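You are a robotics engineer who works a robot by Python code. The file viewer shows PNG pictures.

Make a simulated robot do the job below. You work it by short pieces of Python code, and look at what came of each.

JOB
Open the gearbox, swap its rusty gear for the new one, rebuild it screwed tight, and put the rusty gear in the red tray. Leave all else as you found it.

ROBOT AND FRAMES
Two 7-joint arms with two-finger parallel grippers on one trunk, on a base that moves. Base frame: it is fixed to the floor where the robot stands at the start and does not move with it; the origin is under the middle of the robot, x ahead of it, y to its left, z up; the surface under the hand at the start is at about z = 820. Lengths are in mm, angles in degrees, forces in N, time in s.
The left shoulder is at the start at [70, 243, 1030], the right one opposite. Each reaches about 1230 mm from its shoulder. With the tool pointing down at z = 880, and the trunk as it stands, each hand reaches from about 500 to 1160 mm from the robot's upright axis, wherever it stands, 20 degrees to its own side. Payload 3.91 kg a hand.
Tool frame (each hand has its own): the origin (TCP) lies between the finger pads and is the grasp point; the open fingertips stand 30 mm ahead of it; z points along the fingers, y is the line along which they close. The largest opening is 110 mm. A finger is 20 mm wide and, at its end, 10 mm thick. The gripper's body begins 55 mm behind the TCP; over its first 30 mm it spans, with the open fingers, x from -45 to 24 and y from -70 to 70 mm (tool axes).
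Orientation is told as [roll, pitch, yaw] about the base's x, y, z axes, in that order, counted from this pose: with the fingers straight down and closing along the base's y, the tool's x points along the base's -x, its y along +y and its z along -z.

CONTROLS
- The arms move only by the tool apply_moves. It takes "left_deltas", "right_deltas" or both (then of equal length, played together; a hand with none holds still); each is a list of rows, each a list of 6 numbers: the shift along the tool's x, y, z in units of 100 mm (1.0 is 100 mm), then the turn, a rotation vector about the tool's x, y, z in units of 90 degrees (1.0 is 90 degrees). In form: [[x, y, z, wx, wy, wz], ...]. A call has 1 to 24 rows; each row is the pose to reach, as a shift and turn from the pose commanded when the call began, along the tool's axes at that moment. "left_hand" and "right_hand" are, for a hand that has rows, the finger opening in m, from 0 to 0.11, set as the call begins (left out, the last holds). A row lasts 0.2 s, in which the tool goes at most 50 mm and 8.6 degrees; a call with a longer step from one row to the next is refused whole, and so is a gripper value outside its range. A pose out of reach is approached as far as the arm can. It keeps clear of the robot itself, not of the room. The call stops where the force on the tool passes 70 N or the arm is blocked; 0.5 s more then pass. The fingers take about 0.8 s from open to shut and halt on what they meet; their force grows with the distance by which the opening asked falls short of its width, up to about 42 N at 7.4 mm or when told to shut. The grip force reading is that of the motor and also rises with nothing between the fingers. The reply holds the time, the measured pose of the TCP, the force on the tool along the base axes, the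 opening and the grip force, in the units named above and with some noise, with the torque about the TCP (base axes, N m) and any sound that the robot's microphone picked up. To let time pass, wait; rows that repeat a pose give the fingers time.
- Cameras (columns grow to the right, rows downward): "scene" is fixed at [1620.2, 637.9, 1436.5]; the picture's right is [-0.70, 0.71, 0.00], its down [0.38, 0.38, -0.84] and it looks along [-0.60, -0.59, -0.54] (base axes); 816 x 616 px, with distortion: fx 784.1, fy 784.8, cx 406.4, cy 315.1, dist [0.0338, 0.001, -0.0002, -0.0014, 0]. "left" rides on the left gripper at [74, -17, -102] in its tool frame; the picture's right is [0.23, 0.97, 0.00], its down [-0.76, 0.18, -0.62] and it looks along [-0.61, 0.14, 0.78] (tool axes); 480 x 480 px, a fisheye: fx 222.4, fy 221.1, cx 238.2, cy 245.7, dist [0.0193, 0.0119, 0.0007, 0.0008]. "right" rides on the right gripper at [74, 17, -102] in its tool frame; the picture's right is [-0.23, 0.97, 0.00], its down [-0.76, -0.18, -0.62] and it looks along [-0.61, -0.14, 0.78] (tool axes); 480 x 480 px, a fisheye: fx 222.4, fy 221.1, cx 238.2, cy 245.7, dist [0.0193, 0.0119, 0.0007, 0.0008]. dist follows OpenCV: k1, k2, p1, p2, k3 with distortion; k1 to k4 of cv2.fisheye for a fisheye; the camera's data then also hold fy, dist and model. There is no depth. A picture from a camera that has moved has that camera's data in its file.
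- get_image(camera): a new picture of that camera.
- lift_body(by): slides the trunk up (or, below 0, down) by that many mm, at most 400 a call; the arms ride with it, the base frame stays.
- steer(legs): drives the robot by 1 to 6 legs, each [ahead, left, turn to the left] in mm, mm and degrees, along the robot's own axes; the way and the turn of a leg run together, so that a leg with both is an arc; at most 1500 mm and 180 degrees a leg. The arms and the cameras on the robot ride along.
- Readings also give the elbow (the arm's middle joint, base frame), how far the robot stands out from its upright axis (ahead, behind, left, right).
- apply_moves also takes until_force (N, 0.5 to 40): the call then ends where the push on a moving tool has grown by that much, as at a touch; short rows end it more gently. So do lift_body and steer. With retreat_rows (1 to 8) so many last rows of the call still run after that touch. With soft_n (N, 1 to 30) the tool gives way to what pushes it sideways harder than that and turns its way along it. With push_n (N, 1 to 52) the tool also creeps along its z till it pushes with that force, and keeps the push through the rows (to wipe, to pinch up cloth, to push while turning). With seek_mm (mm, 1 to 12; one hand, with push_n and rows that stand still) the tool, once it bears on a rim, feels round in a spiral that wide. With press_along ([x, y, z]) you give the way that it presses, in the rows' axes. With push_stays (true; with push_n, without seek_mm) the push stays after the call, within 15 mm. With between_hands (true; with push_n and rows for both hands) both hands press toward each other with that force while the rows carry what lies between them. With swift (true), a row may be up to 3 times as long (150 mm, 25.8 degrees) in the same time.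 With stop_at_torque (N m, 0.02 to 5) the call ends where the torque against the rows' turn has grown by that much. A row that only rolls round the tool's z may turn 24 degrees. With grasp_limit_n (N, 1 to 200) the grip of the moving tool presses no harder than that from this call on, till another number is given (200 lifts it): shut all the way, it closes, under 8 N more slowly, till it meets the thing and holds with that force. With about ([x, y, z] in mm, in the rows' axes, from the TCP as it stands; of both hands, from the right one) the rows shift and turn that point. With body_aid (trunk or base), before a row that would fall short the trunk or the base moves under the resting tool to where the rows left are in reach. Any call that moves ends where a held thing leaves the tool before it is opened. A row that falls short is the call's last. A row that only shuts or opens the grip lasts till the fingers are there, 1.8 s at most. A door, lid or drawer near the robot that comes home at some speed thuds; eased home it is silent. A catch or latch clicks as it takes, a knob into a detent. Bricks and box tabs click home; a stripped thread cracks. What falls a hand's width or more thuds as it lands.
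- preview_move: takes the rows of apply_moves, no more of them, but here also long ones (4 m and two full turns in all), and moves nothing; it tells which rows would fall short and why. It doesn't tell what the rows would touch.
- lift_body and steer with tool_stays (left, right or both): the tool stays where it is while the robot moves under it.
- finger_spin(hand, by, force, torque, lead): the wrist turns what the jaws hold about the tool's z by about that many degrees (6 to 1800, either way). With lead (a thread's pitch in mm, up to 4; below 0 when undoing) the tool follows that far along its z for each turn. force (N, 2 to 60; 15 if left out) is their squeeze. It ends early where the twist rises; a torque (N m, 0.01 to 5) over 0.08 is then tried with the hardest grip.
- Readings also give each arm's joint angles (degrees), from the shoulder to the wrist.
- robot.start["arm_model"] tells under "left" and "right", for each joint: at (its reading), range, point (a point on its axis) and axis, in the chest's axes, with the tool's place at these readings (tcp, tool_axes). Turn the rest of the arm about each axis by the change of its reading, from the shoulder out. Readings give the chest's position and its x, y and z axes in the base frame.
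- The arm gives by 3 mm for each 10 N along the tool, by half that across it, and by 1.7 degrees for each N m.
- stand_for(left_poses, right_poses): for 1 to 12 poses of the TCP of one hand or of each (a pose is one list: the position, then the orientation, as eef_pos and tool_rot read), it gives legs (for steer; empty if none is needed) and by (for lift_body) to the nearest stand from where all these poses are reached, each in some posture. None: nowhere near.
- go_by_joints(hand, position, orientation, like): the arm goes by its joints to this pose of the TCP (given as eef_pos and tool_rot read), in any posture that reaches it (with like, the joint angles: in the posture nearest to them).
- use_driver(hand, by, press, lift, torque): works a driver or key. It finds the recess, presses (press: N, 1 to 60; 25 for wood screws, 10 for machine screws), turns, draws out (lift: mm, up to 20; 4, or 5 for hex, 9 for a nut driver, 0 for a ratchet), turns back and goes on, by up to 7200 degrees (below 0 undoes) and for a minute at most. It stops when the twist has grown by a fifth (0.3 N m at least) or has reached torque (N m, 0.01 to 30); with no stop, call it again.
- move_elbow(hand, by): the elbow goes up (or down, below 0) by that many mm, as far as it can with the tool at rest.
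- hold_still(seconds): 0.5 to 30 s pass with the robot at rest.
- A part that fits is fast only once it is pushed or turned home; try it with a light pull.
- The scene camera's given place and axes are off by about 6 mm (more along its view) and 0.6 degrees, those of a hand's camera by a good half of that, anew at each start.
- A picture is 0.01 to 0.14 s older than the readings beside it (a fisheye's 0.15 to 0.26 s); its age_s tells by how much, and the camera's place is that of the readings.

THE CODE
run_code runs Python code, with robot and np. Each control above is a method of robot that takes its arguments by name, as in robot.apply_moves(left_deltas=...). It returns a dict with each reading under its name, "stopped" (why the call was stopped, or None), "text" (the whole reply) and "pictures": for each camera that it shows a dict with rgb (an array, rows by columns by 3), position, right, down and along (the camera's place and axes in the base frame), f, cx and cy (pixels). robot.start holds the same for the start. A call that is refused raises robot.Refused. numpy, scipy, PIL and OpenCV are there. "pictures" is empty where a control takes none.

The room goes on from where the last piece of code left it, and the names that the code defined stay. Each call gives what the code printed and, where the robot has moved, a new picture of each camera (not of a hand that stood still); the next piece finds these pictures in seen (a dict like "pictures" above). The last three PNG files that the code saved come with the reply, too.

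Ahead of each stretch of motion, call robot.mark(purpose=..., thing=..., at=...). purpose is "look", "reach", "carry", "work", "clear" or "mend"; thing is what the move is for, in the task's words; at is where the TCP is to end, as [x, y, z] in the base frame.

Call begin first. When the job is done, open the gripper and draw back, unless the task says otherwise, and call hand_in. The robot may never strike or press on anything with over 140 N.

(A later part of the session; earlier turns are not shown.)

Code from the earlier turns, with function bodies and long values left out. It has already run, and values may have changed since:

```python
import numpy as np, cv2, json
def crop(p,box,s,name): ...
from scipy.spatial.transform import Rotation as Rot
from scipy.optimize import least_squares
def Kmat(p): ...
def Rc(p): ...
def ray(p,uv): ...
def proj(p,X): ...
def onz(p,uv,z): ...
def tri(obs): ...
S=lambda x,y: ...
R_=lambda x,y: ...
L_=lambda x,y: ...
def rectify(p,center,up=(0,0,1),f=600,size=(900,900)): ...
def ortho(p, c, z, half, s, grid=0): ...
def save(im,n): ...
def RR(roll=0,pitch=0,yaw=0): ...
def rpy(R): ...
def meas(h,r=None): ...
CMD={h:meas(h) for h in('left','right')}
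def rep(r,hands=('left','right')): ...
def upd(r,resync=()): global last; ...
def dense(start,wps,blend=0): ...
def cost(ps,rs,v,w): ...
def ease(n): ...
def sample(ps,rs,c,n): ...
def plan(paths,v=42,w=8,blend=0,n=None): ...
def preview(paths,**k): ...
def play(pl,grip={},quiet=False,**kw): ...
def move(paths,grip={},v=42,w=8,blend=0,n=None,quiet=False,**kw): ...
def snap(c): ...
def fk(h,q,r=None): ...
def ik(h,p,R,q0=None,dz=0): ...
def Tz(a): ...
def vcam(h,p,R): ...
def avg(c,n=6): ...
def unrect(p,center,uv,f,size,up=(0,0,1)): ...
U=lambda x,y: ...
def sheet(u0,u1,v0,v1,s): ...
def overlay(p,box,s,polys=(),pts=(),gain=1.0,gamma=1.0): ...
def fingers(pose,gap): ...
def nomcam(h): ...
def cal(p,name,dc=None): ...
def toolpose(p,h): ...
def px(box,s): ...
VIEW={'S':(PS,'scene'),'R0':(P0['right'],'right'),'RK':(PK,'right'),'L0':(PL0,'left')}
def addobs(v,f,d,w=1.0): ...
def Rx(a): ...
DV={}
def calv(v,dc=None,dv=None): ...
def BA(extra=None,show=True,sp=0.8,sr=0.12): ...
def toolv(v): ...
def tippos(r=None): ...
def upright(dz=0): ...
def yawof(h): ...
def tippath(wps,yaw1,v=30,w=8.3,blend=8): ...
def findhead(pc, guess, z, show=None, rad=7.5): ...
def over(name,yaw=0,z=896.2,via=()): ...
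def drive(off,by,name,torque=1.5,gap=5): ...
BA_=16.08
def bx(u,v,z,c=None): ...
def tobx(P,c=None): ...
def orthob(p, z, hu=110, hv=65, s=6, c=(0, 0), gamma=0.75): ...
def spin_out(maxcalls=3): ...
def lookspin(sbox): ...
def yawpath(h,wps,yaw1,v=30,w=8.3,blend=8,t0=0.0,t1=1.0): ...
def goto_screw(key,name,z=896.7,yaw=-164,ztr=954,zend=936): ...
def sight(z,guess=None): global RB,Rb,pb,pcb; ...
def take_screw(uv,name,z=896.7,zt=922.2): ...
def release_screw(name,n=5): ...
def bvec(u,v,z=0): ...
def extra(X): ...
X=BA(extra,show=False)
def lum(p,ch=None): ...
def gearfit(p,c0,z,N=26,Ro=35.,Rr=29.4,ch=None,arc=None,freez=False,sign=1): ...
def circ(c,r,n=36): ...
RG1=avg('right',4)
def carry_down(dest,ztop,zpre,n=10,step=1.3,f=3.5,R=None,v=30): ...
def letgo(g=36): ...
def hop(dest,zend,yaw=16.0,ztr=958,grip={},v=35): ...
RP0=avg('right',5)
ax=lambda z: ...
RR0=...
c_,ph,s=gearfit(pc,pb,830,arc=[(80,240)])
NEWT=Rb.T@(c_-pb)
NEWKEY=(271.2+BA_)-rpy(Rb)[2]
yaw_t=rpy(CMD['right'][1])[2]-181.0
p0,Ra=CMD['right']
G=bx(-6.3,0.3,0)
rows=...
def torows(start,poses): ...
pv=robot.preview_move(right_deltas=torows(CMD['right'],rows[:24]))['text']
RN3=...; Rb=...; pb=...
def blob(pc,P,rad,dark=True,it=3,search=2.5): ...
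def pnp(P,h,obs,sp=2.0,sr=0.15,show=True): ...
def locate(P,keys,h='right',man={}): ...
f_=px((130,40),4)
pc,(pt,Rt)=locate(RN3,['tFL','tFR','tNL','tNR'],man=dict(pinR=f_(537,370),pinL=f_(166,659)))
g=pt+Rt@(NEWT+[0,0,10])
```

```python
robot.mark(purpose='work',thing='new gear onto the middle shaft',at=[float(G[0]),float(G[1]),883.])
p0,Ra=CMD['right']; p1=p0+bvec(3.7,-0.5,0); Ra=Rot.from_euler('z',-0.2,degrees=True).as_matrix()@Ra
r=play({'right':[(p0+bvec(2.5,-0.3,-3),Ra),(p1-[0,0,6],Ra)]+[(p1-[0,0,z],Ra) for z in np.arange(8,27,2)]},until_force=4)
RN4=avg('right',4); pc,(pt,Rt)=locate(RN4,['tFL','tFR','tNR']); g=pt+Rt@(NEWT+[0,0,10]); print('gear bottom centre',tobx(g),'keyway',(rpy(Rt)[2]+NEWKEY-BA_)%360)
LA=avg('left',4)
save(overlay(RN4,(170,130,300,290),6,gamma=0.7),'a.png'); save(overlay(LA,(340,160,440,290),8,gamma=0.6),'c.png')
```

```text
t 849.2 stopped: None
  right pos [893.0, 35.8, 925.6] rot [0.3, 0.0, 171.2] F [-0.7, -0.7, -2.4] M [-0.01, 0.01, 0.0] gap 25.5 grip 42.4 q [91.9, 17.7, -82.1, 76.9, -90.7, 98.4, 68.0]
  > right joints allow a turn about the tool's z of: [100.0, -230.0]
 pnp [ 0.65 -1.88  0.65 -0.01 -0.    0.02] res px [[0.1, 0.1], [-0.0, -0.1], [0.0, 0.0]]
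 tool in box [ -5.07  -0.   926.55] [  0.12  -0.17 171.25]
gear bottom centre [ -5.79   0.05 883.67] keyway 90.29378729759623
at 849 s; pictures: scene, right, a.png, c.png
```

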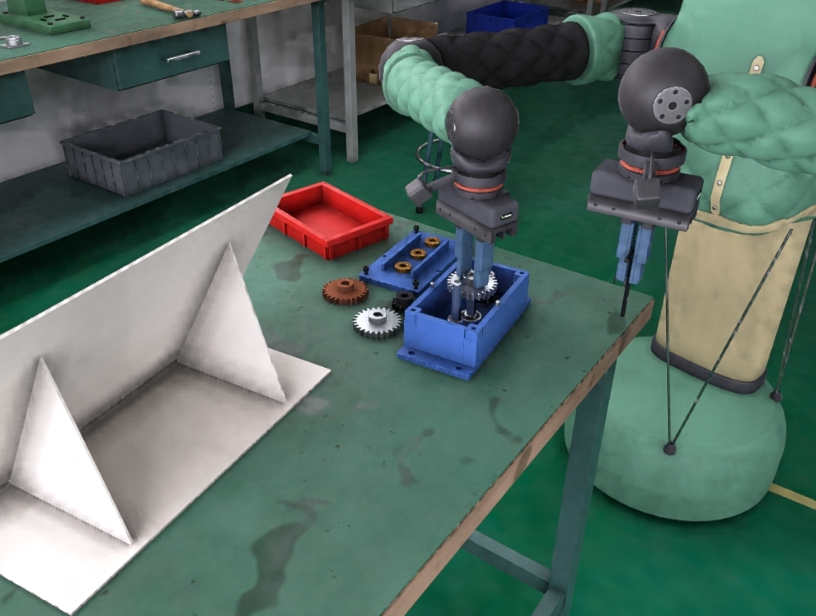

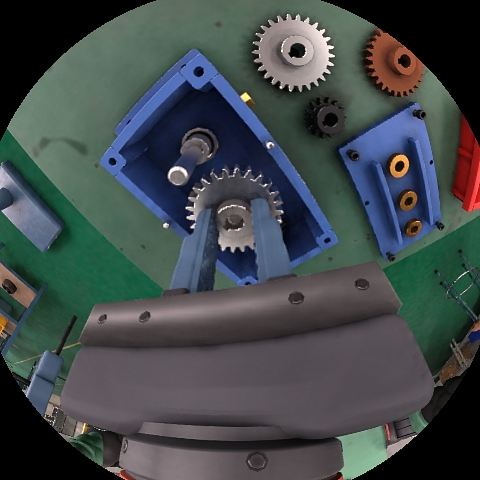

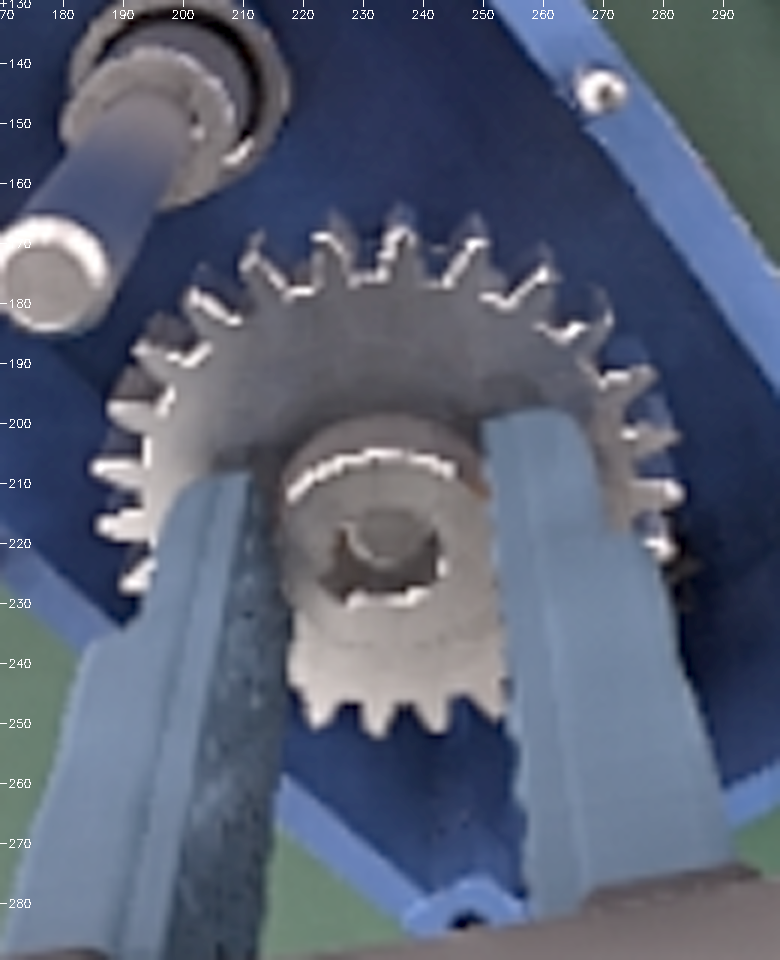

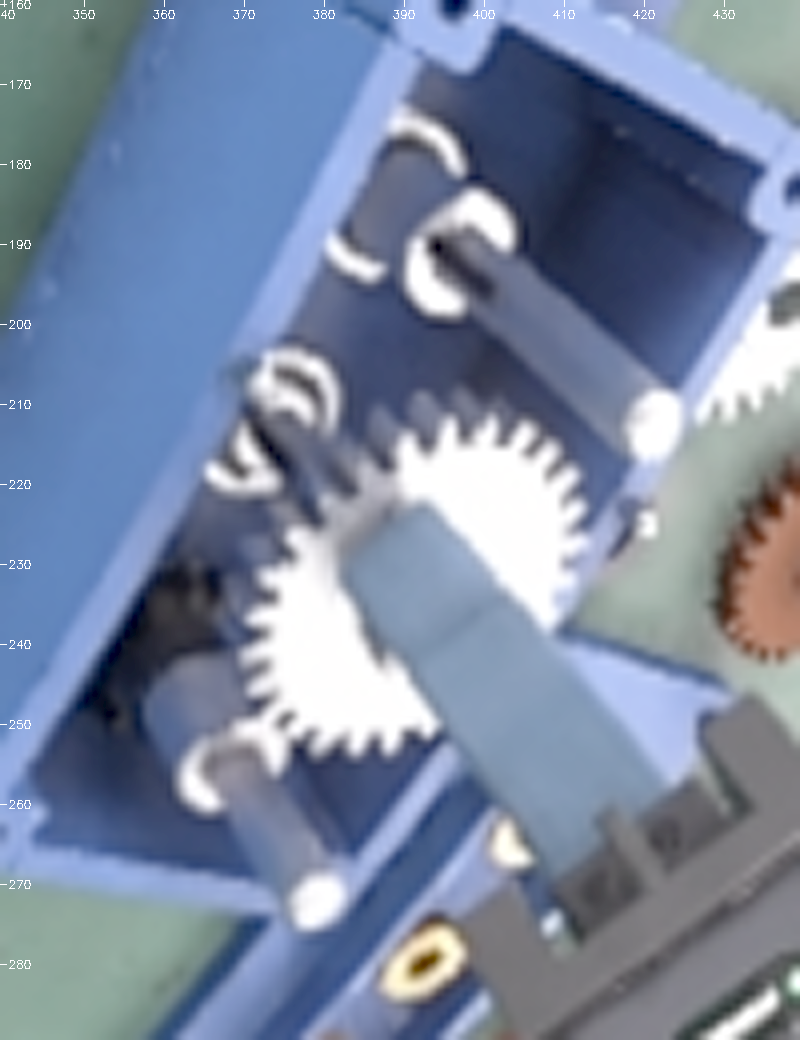

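```python
p0,Ra=CMD['right']; p1=p0+bvec(-0.1,0.3,0)
r=play({'right':[(p1-[0,0,z],Ra) for z in np.r_[np.arange(2,40,2),39.5,41,42.5,44,45.5]]},until_force=5)
RN5=avg('right',4); pc,(pt,Rt)=locate(RN5,['tFL','tFR','tNR']); g=pt+Rt@(NEWT+[0,0,10]); print('gear bottom centre',tobx(g),'keyway',(rpy(Rt)[2]+NEWKEY-BA_)%360)
LA=avg('left',4); S3=avg('scene',3)
save(overlay(RN5,(170,130,330,290),6,gamma=0.6),'a.png'); save(overlay(LA,(340,160,440,290),8,gamma=0.6),'c.png'); save(overlay(S3,(395,230,540,345),7,gamma=0.6),'b.png')
```

```text
t 854.7 stopped: stopped in row 24 (right hand): the force on the tool changed by as much as was asked; the commanded pose now lies on the row's line, as far along as the tool got
  right pos [891.8, 35.5, 883.9] rot [0.2, -0.2, 171.1] F [-1.6, -0.8, -0.3] M [-0.01, 0.06, 0.0] gap 25.5 grip 41.8 q [89.6, 18.0, -83.2, 77.5, -92.3, 96.3, 68.1]
  > right joints allow a turn about the tool's z of: [100.0, -230.0]
  > stopped in row 24 (right hand): the force on the tool changed by as much as was asked; the commanded pose now lies on the row's line, as far along as the tool got
 pnp [-0.47 -0.07  0.04 -0.26  0.15 -0.16] res px [[0.5, -0.3], [-0.2, -0.1], [-0.1, 3.5]]
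 tool in box [ -5.4    0.93 883.81] [  0.41  -0.35 171.14]
gear bottom centre [ -6.33   0.84 840.93] keyway 90.18032788141107
at 855 s; pictures: scene, right, a.png, c.png, b.png
```

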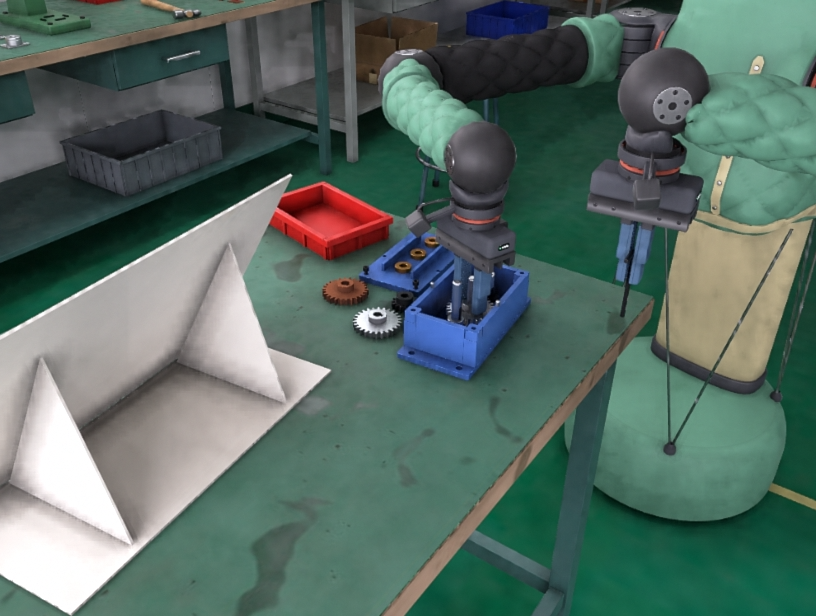

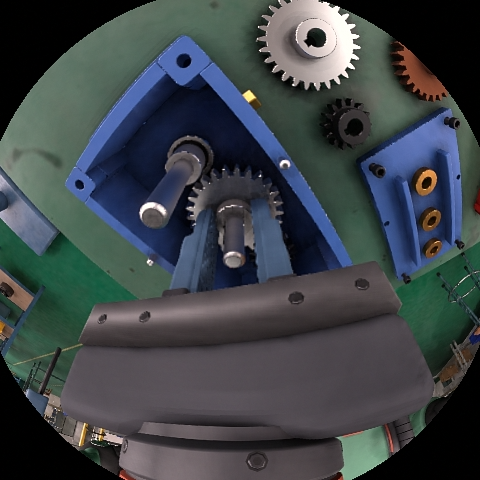

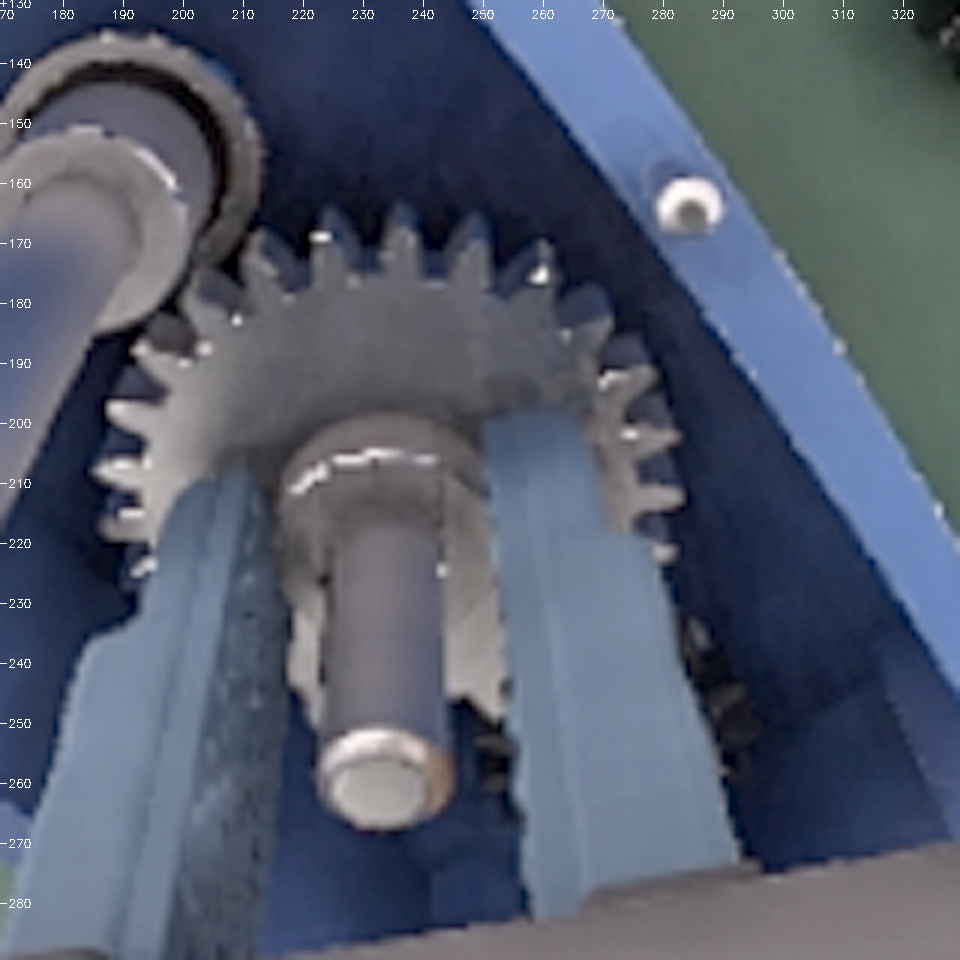

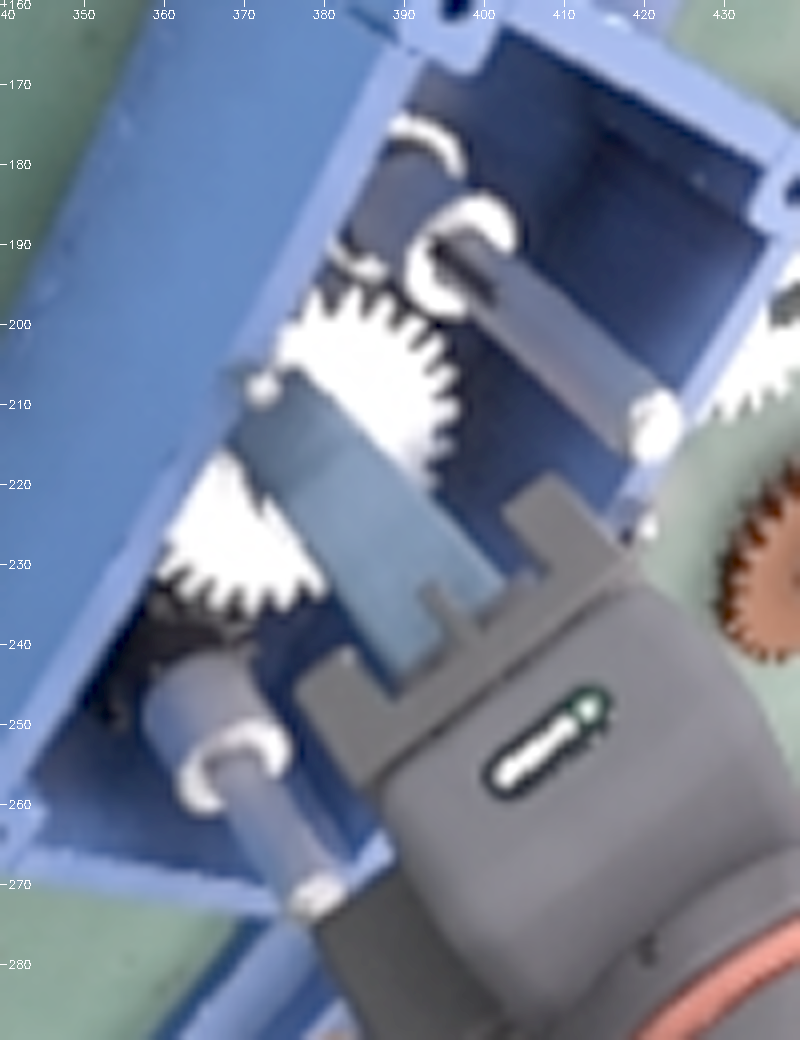

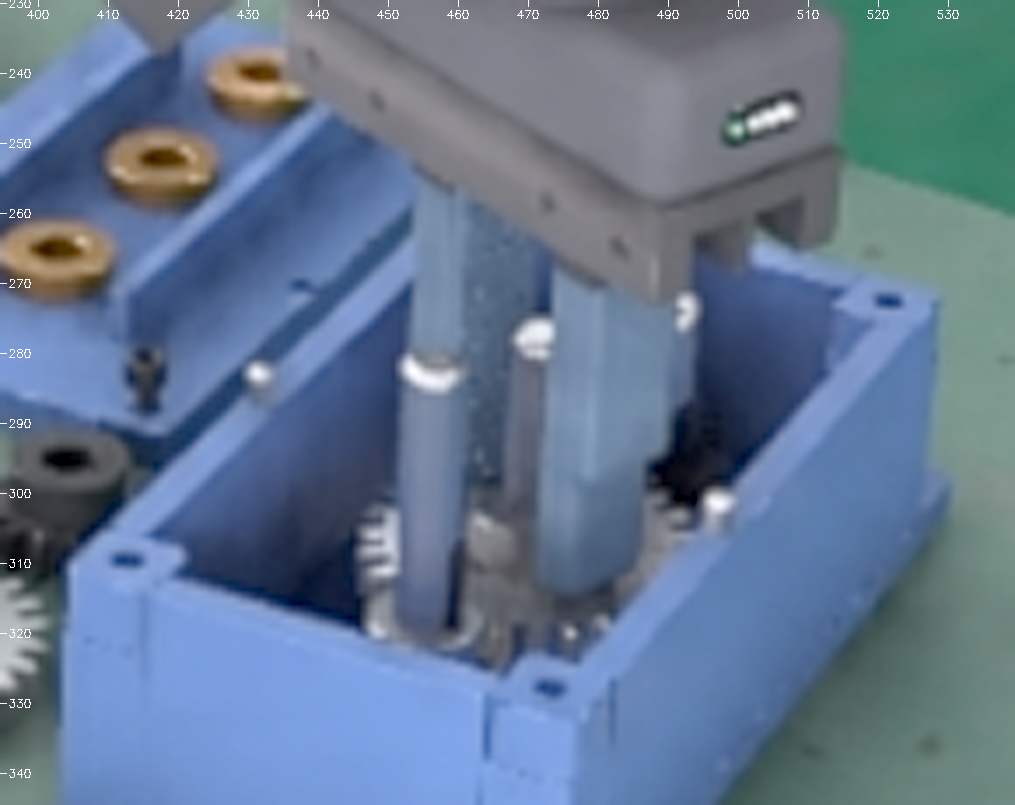

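```python
robot.mark(purpose='clear',thing='new gear',at=[float(G[0]),float(G[1]),950.])
letgo(35)
p0,Ra=CMD['right']; D=bx(-4.2,-104.5,0)
robot.mark(purpose='reach',thing='middle pinion',at=[float(D[0]),float(D[1]),862.])
rows=yawpath('right',[(p0[0],p0[1],955),(D[0],D[1],955),(D[0],D[1],880)],-164,v=32,blend=12,t0=0.3,t1=0.8)
r=play({'right':rows})
RP4=avg('right',5); pb,Rb=toolpose(RP4,'right'); pc=cal(RP4,'right'); print(tobx(pb),rpy(Rb))
c_,ph,s=gearfit(pc,D,830,14,20,14.4,(0,1,0),[(-75,75)],sign=-1); print('pinion',tobx(c_),ph,s)
save(overlay(pc,(170,130,300,290),7,[circ(ax(840),12.5),circ(c_,20)],gamma=0.6),'a.png')
LA=avg('left',4); S3=avg('scene',3); save(overlay(LA,(340,160,440,290),8,gamma=0.6),'c.png'); save(overlay(S3,(395,230,540,345),7,gamma=0.6),'b.png')
```

```text
t 858.0 stopped: None
  right pos [921.4, -65.1, 879.8] rot [-0.1, 0.0, -164.0] F [-0.4, -0.3, -0.1] M [-0.02, -0.01, 0.02] gap 35.5 grip 0.0 q [89.1, 24.8, -82.8, 77.3, -92.7, 96.0, 36.3]
  > right joints allow a turn about the tool's z of: [130.0, -200.0]
[  -4.13 -103.37  878.74] [  -0.04   -0.1  -163.87]
pinion [  -0.49 -104.84  830.  ] 22.846170182457133 0.6353660473360958
at 858 s; pictures: scene, right, a.png, c.png, b.png
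```

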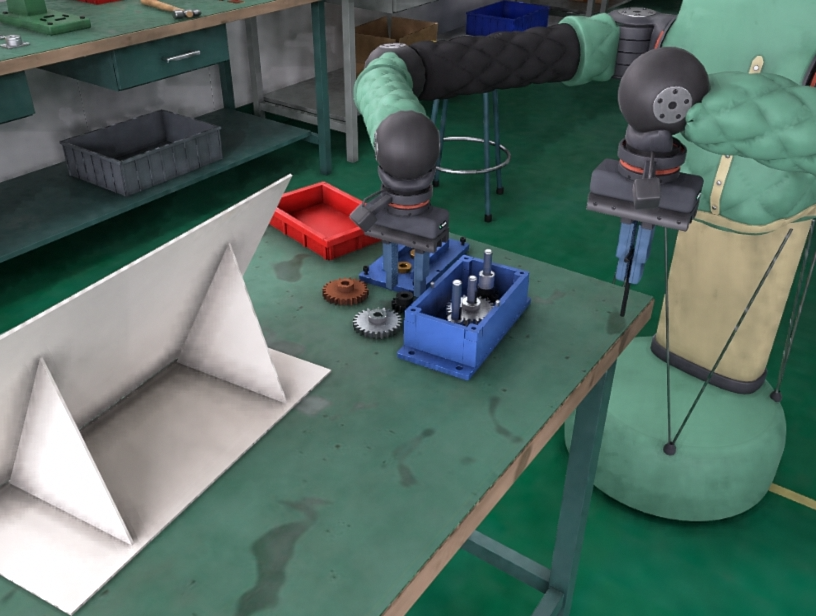

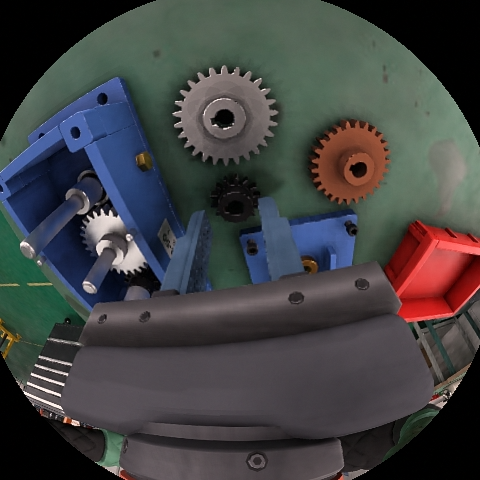

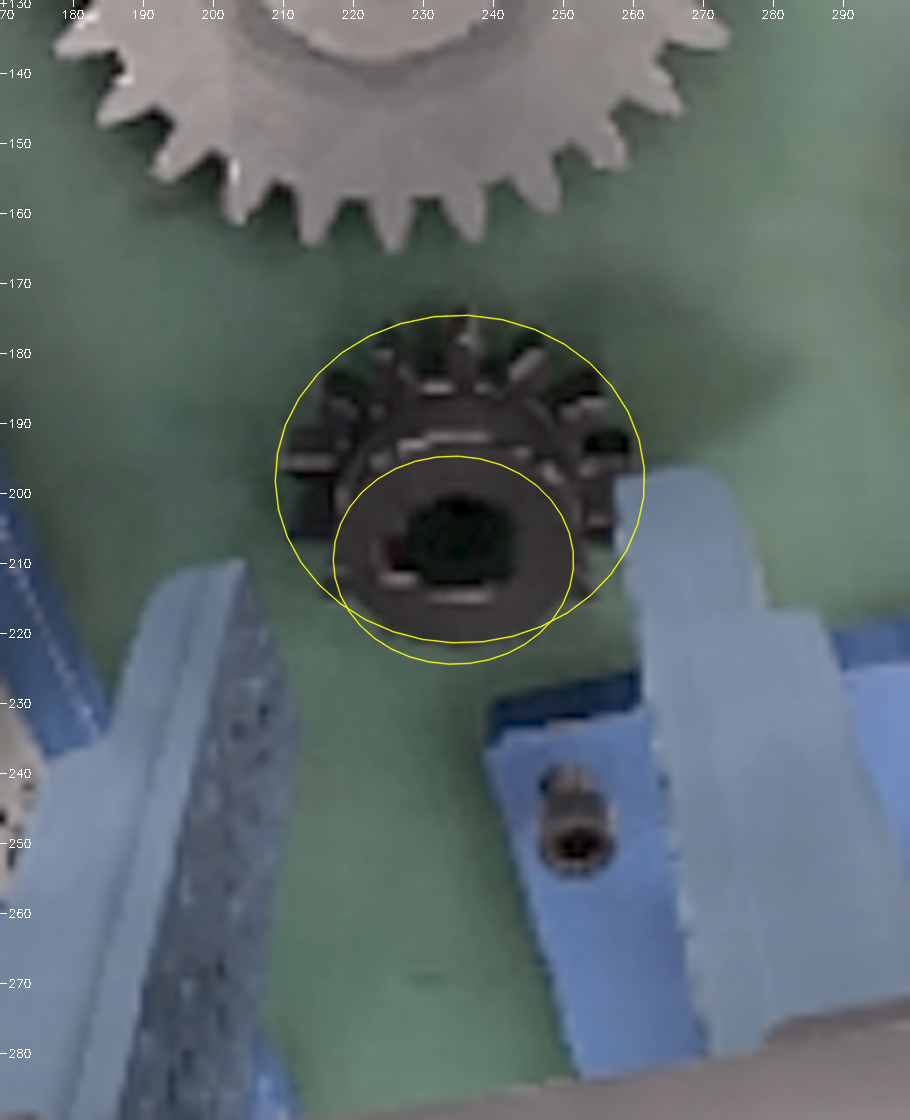

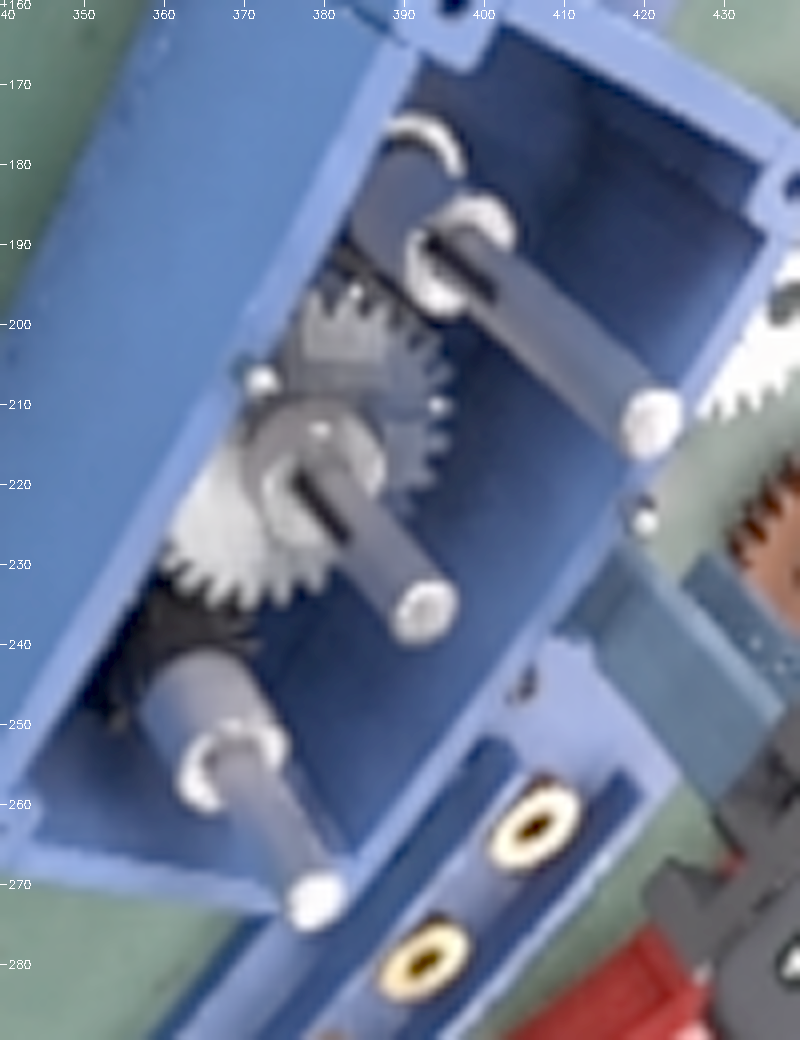

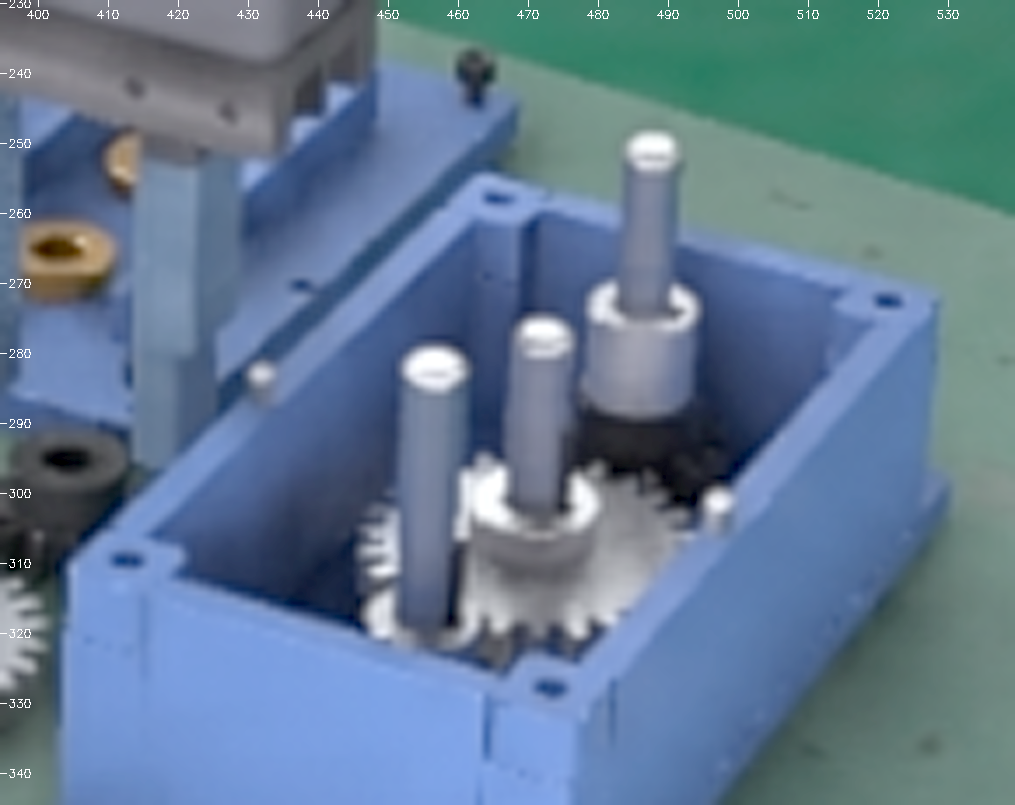

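```python
d=onz(pc,(235,206.8),840)-ax(840); print(d)
p0,Ra=CMD['right']; tgt=p0+[d[0],d[1],862-pb[2]]
r=move({'right':[(tgt+[0,0,9],Ra),(tgt,Ra)]},v=10,blend=3,quiet=True,grip={'right':32})
r=play({'right':[CMD['right']]*3},grip={'right':0}); print(r['right_mean force'])
RP5=avg('right',5); pb,Rb=toolpose(RP5,'right'); pc=cal(RP5,'right'); print(tobx(pb),rpy(Rb)); PINZ=pb[2]-819.8; PINYAW=rpy(Rb)[2]
save(overlay(pc,(195,170,275,250),11,[circ(ax(840),12.5),circ(ax(840),6.3),circ(ax(830),20)],gamma=0.5),'a.png')
if 22<r['right_finger_gap']<27:
    robot.mark(purpose='carry',thing='middle pinion',at=[float(G[0]),float(G[1]),902.])
    p0,Ra=CMD['right']; G=bx(-6.0,0.6,0)
    r=move({'right':[((p0[0],p0[1],962),Ra),((G[0],G[1],962),Ra),((G[0],G[1],951),Ra)]},v=28,blend=12)
    RP6=avg('right',5); pc,(pt,Rt)=locate(RP6,['tFL','tFR','tNR']); pb,Rb=pt,Rt
    save(overlay(pc,(170,130,300,290),7,[circ(pt+Rt@[0,0,PINZ-20],12.5),circ(pt+Rt@[0,0,PINZ-20],6.3)],gamma=0.5),'b.png')
    c_,ph,s=gearfit(pc,G,850.4,arc=[(-80,80)]); print('new gear',tobx(c_),ph,s)
```

```text
[ 2.77 -0.41 -0.  ]
t 860.1 stopped: None
  right pos [925.4, -65.9, 864.5] rot [-0.2, 0.1, -163.9] F [0.2, -0.5, 0.1] M [-0.02, -0.03, -0.02] gap 24.6 grip 42.2 q [88.3, 24.8, -83.2, 77.0, -93.4, 95.0, 35.9]
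  > right joints allow a turn about the tool's z of: [140.0, -200.0]
[0.06, 0.17, 0.03]
[  -1.7  -105.34  864.29] [  -0.08    0.02 -163.98]
t 862.3 stopped: None
  right pos [889.9, 33.5, 949.7] rot [-0.2, 0.1, -164.0] F [0.0, -0.5, -0.6] M [0.01, 0.01, -0.02] gap 24.6 grip 41.9 q [93.0, 17.9, -81.0, 77.1, -90.0, 99.8, 43.4]
  > right joints allow a turn about the tool's z of: [130.0, -210.0]
 pnp [-1.12 -0.25  0.85 -0.01  0.01 -0.03] res px [[-0.0, -0.1], [0.0, 0.1], [0.0, 0.1]]
 tool in box [ -7.91  -1.39 950.55] [  -0.13   -0.06 -163.99]
new gear [ -5.81   0.73 850.4 ] 0.5174376998486281 0.6629136180696515
at 862 s; pictures: scene, right, a.png, b.png
```

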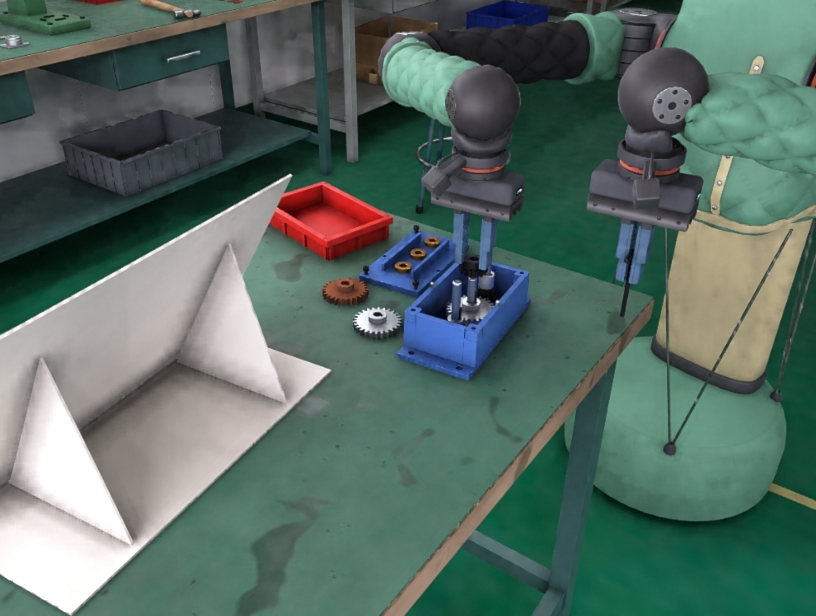

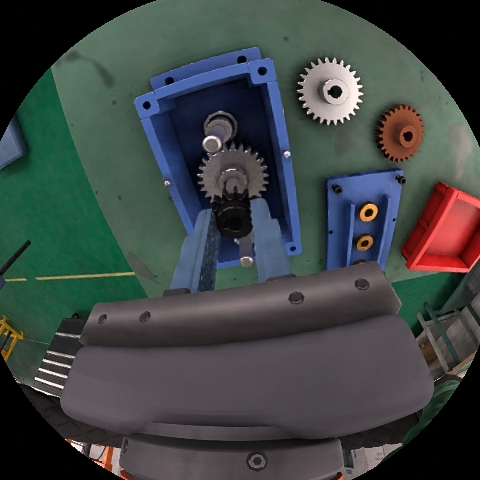

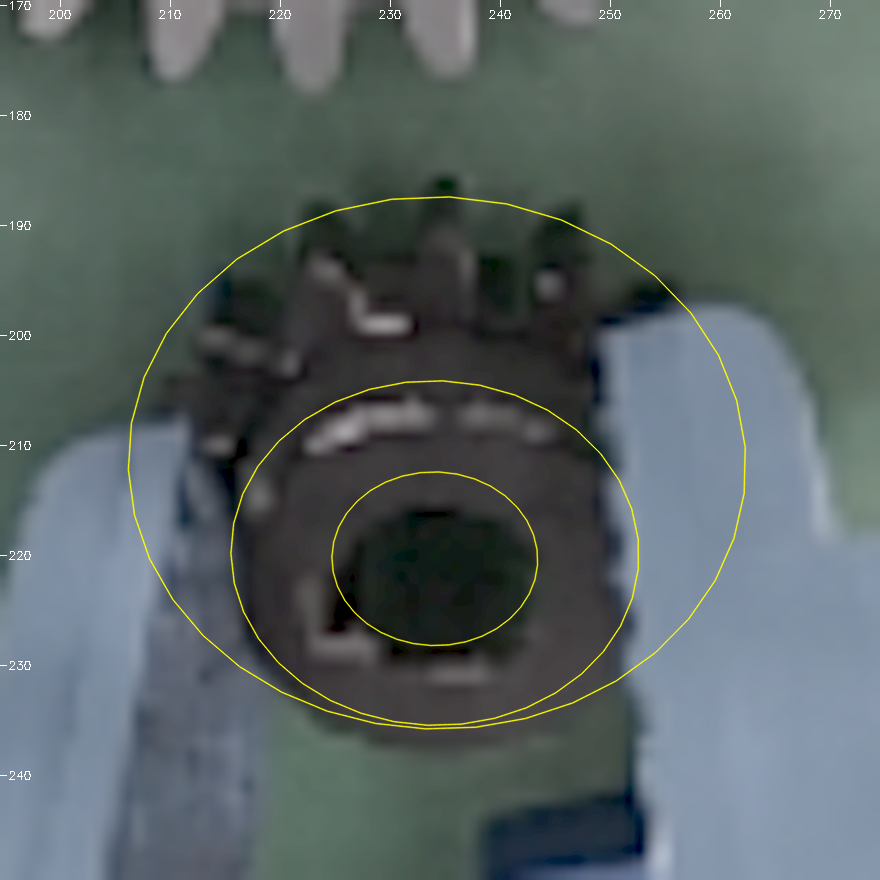

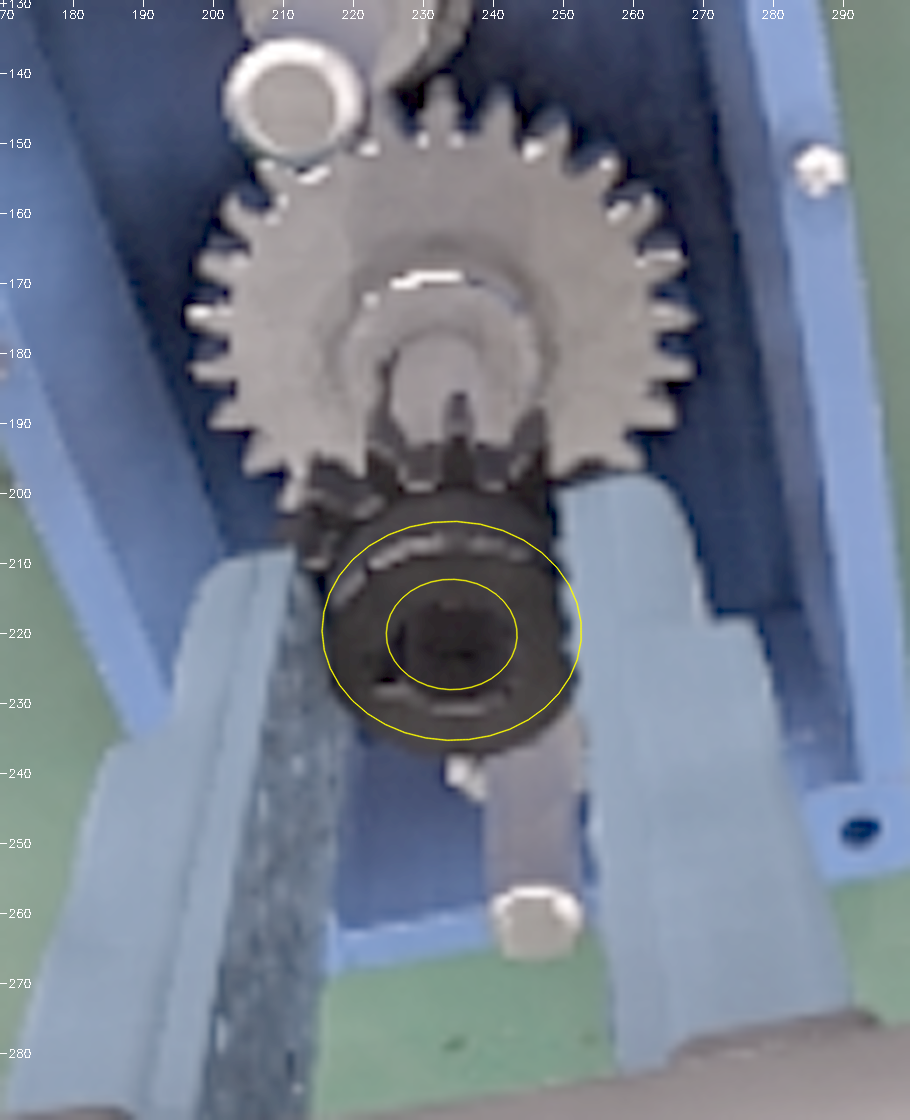

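```python
o,d=ray(pc,(234.3,222.3)); zt=(pt+Rt@[0,0,PINZ-20])[2]; hc=o+d*(zt-o[2])/d[2]; PINT=Rt.T@(hc-pt); print(PINT,tobx(hc))
dd=bx(-5.9,0.7,0)-hc; dd[2]=0
robot.mark(purpose='work',thing='middle pinion onto its shaft',at=[float(G[0]),float(G[1]),905.])
p0,Ra=CMD['right']; p1=p0+dd; Ra=Rot.from_euler('z',0.4,degrees=True).as_matrix()@Ra
r=play({'right':[(p0+0.65*dd-[0,0,1],Ra),(p1-[0,0,3],Ra)]+[(p1-[0,0,z],Ra) for z in np.r_[np.arange(4.5,13,1.5),np.arange(14.5,44,2.3),45,46.5,48]][:22]},until_force=4)
RP7=avg('right',4); pc,(pt,Rt)=locate(RP7,['tFL','tFR']); print('pinion bottom',tobx(pt+Rt@(PINT+[0,0,20])))
LA=avg('left',4); S3=avg('scene',3)
save(overlay(RP7,(170,130,300,290),6,gamma=0.55),'a.png'); save(overlay(LA,(340,160,440,290),8,gamma=0.6),'c.png'); save(overlay(S3,(395,230,540,345),7,gamma=0.6),'b.png')
```

```text
[-1.59 -0.2  24.5 ] [ -9.52  -1.13 926.05]
t 864.4 stopped: stopped in row 8 (right hand): the force on the tool changed by as much as was asked; the commanded pose now lies on the row's line, as far along as the tool got
  right pos [894.9, 36.6, 942.7] rot [-0.2, 0.1, -163.9] F [1.5, 0.0, -1.2] M [0.02, -0.02, -0.02] gap 24.6 grip 41.7 q [92.6, 17.4, -81.2, 76.2, -90.3, 99.3, 42.9]
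  > right joints allow a turn about the tool's z of: [130.0, -210.0]
  > stopped in row 8 (right hand): the force on the tool changed by as much as was asked; the commanded pose now lies on the row's line, as far along as the tool got
 pnp [ 0.07 -0.82  0.25 -0.   -0.   -0.04] res px [[-0.1, -0.1], [0.0, 0.1]]
 tool in box [ -2.35   0.81 943.1 ] [  -0.04   -0.11 -163.92]
pinion bottom [ -4.02   1.04 898.61]
at 864 s; pictures: scene, right, a.png, c.png, b.png
```

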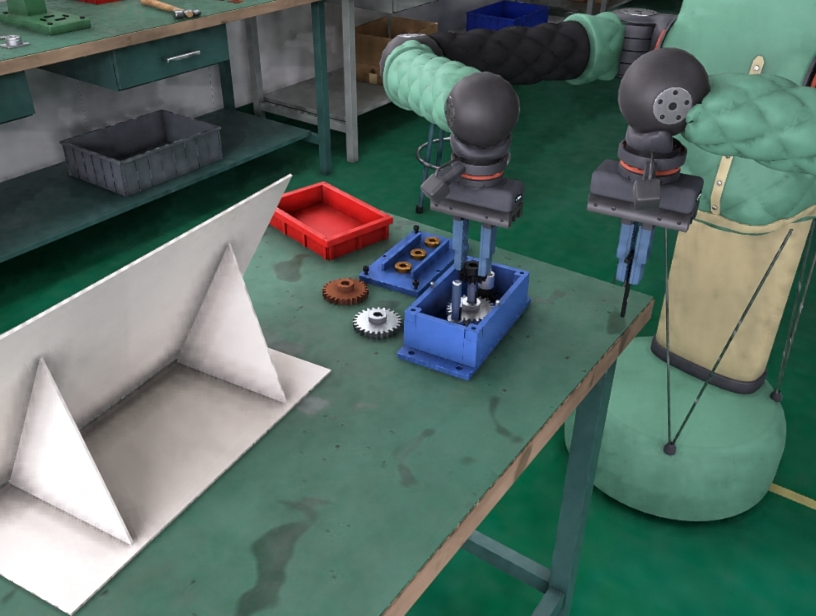

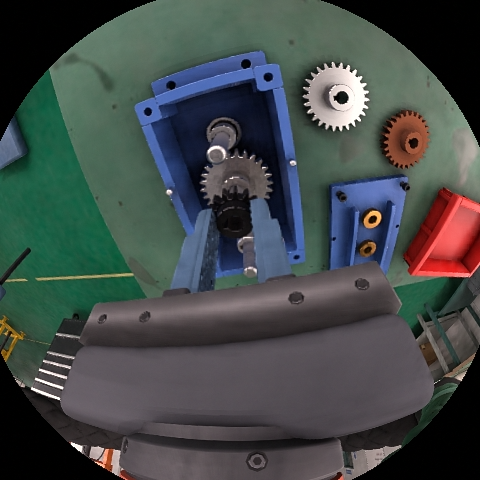

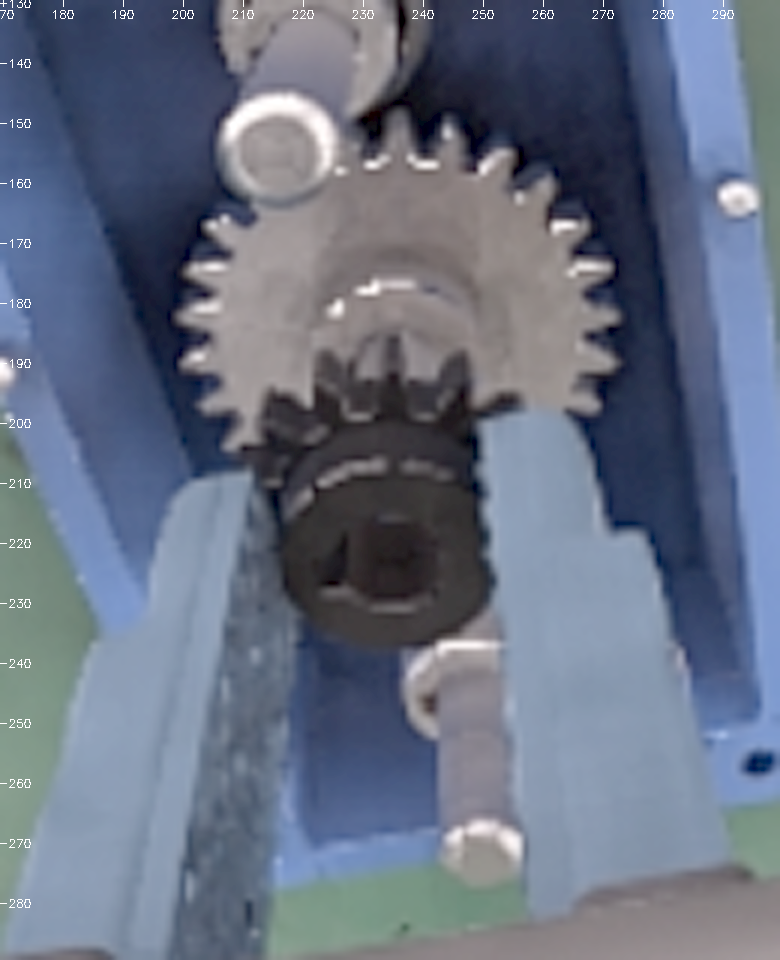

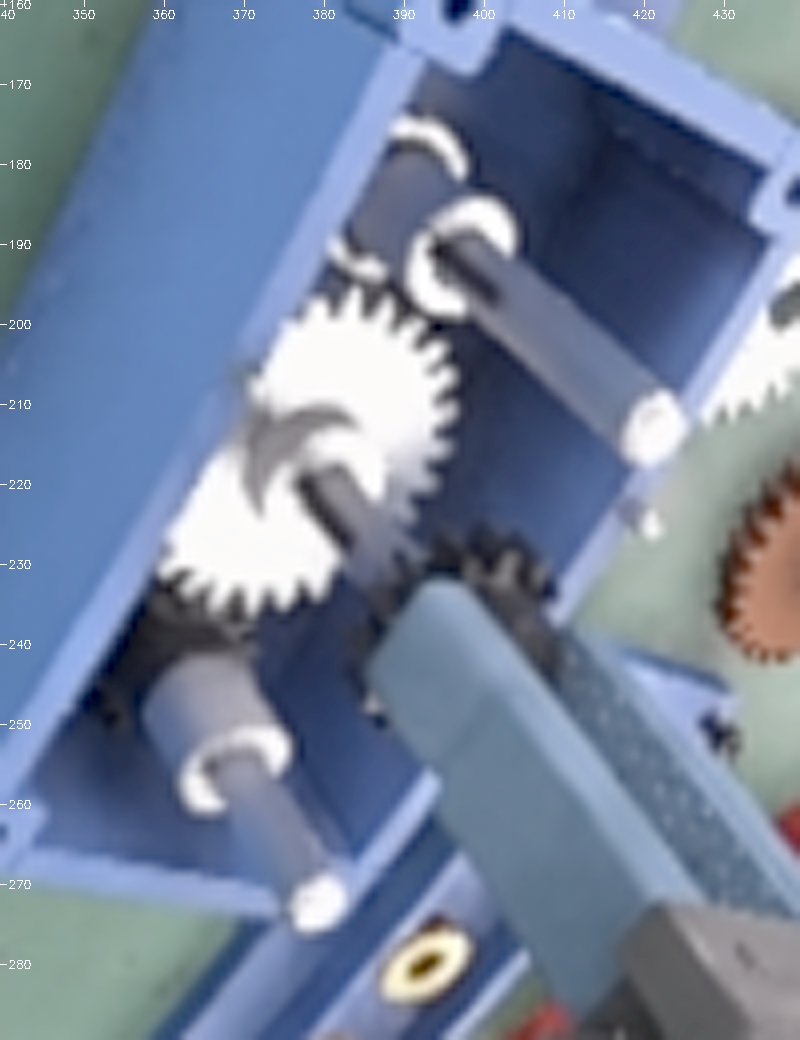

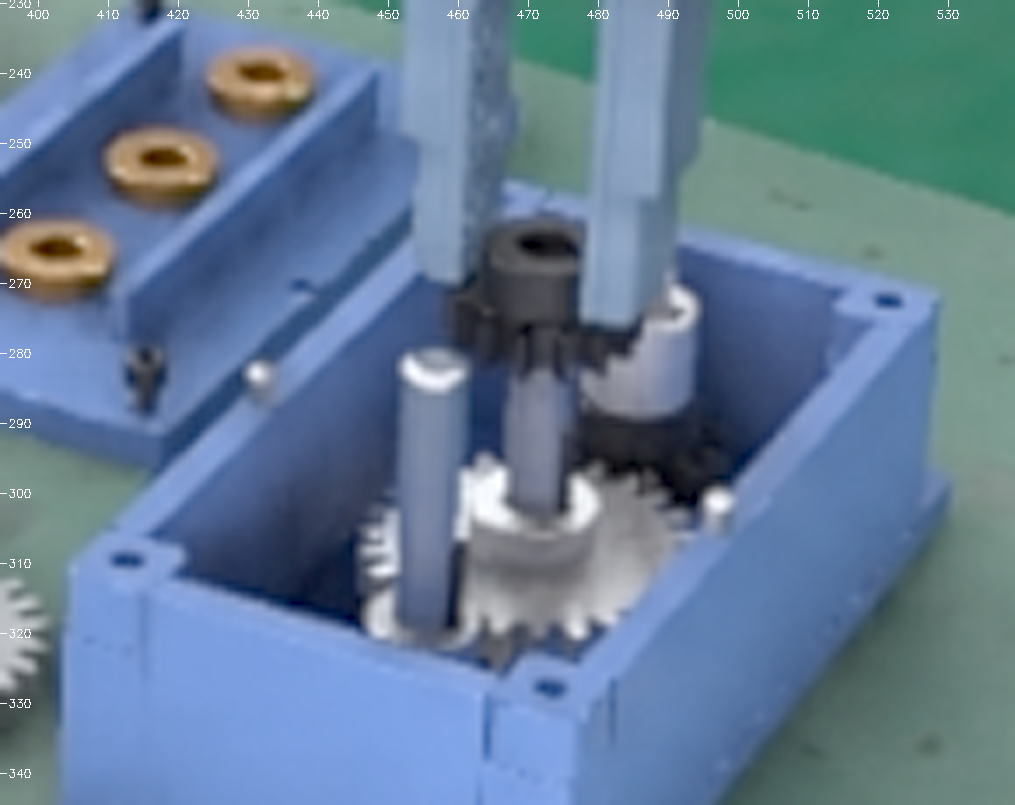

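```python
p0,Ra=CMD['right']; p1=p0+bvec(-1.7,-0.3,0)
r=play({'right':[(p0+bvec(-1.2,-0.2,0.4),Ra),(p1+[0,0,0.3],Ra)]+[(p1-[0,0,z],Ra) for z in np.r_[1,2,3.5,5,np.arange(7,36,2),36.5,38,39.5]]},until_force=4)
RP7=avg('right',4); pc,(pt,Rt)=locate(RP7,['tFL','tFR']); print('pinion bottom',tobx(pt+Rt@(PINT+[0,0,20])))
LA=avg('left',4); S3=avg('scene',3)
save(overlay(RP7,(170,130,300,290),6,gamma=0.55),'a.png'); save(overlay(LA,(340,160,440,290),8,gamma=0.6),'c.png'); save(overlay(S3,(395,230,540,345),7,gamma=0.6),'b.png')
```

```text
t 869.9 stopped: stopped in row 24 (right hand): the force on the tool changed by as much as was asked; the commanded pose now lies on the row's line, as far along as the tool got
  right pos [893.9, 35.5, 904.0] rot [0.1, 0.0, -163.4] F [0.0, -1.7, -0.6] M [-0.07, 0.06, -0.04] gap 24.6 grip 42.0 q [90.6, 17.8, -82.4, 77.2, -91.8, 97.4, 42.8]
  > right joints allow a turn about the tool's z of: [130.0, -210.0]
  > stopped in row 24 (right hand): the force on the tool changed by as much as was asked; the commanded pose now lies on the row's line, as far along as the tool got
 pnp [-0.18 -0.17 -0.63  0.    0.01 -0.05] res px [[-0.0, -0.1], [0.0, 0.1]]
 tool in box [ -4.15   1.51 904.45] [   0.05   -0.09 -163.46]
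pinion bottom [ -5.8    1.67 859.96]
at 870 s; pictures: scene, right, a.png, c.png, b.png
```

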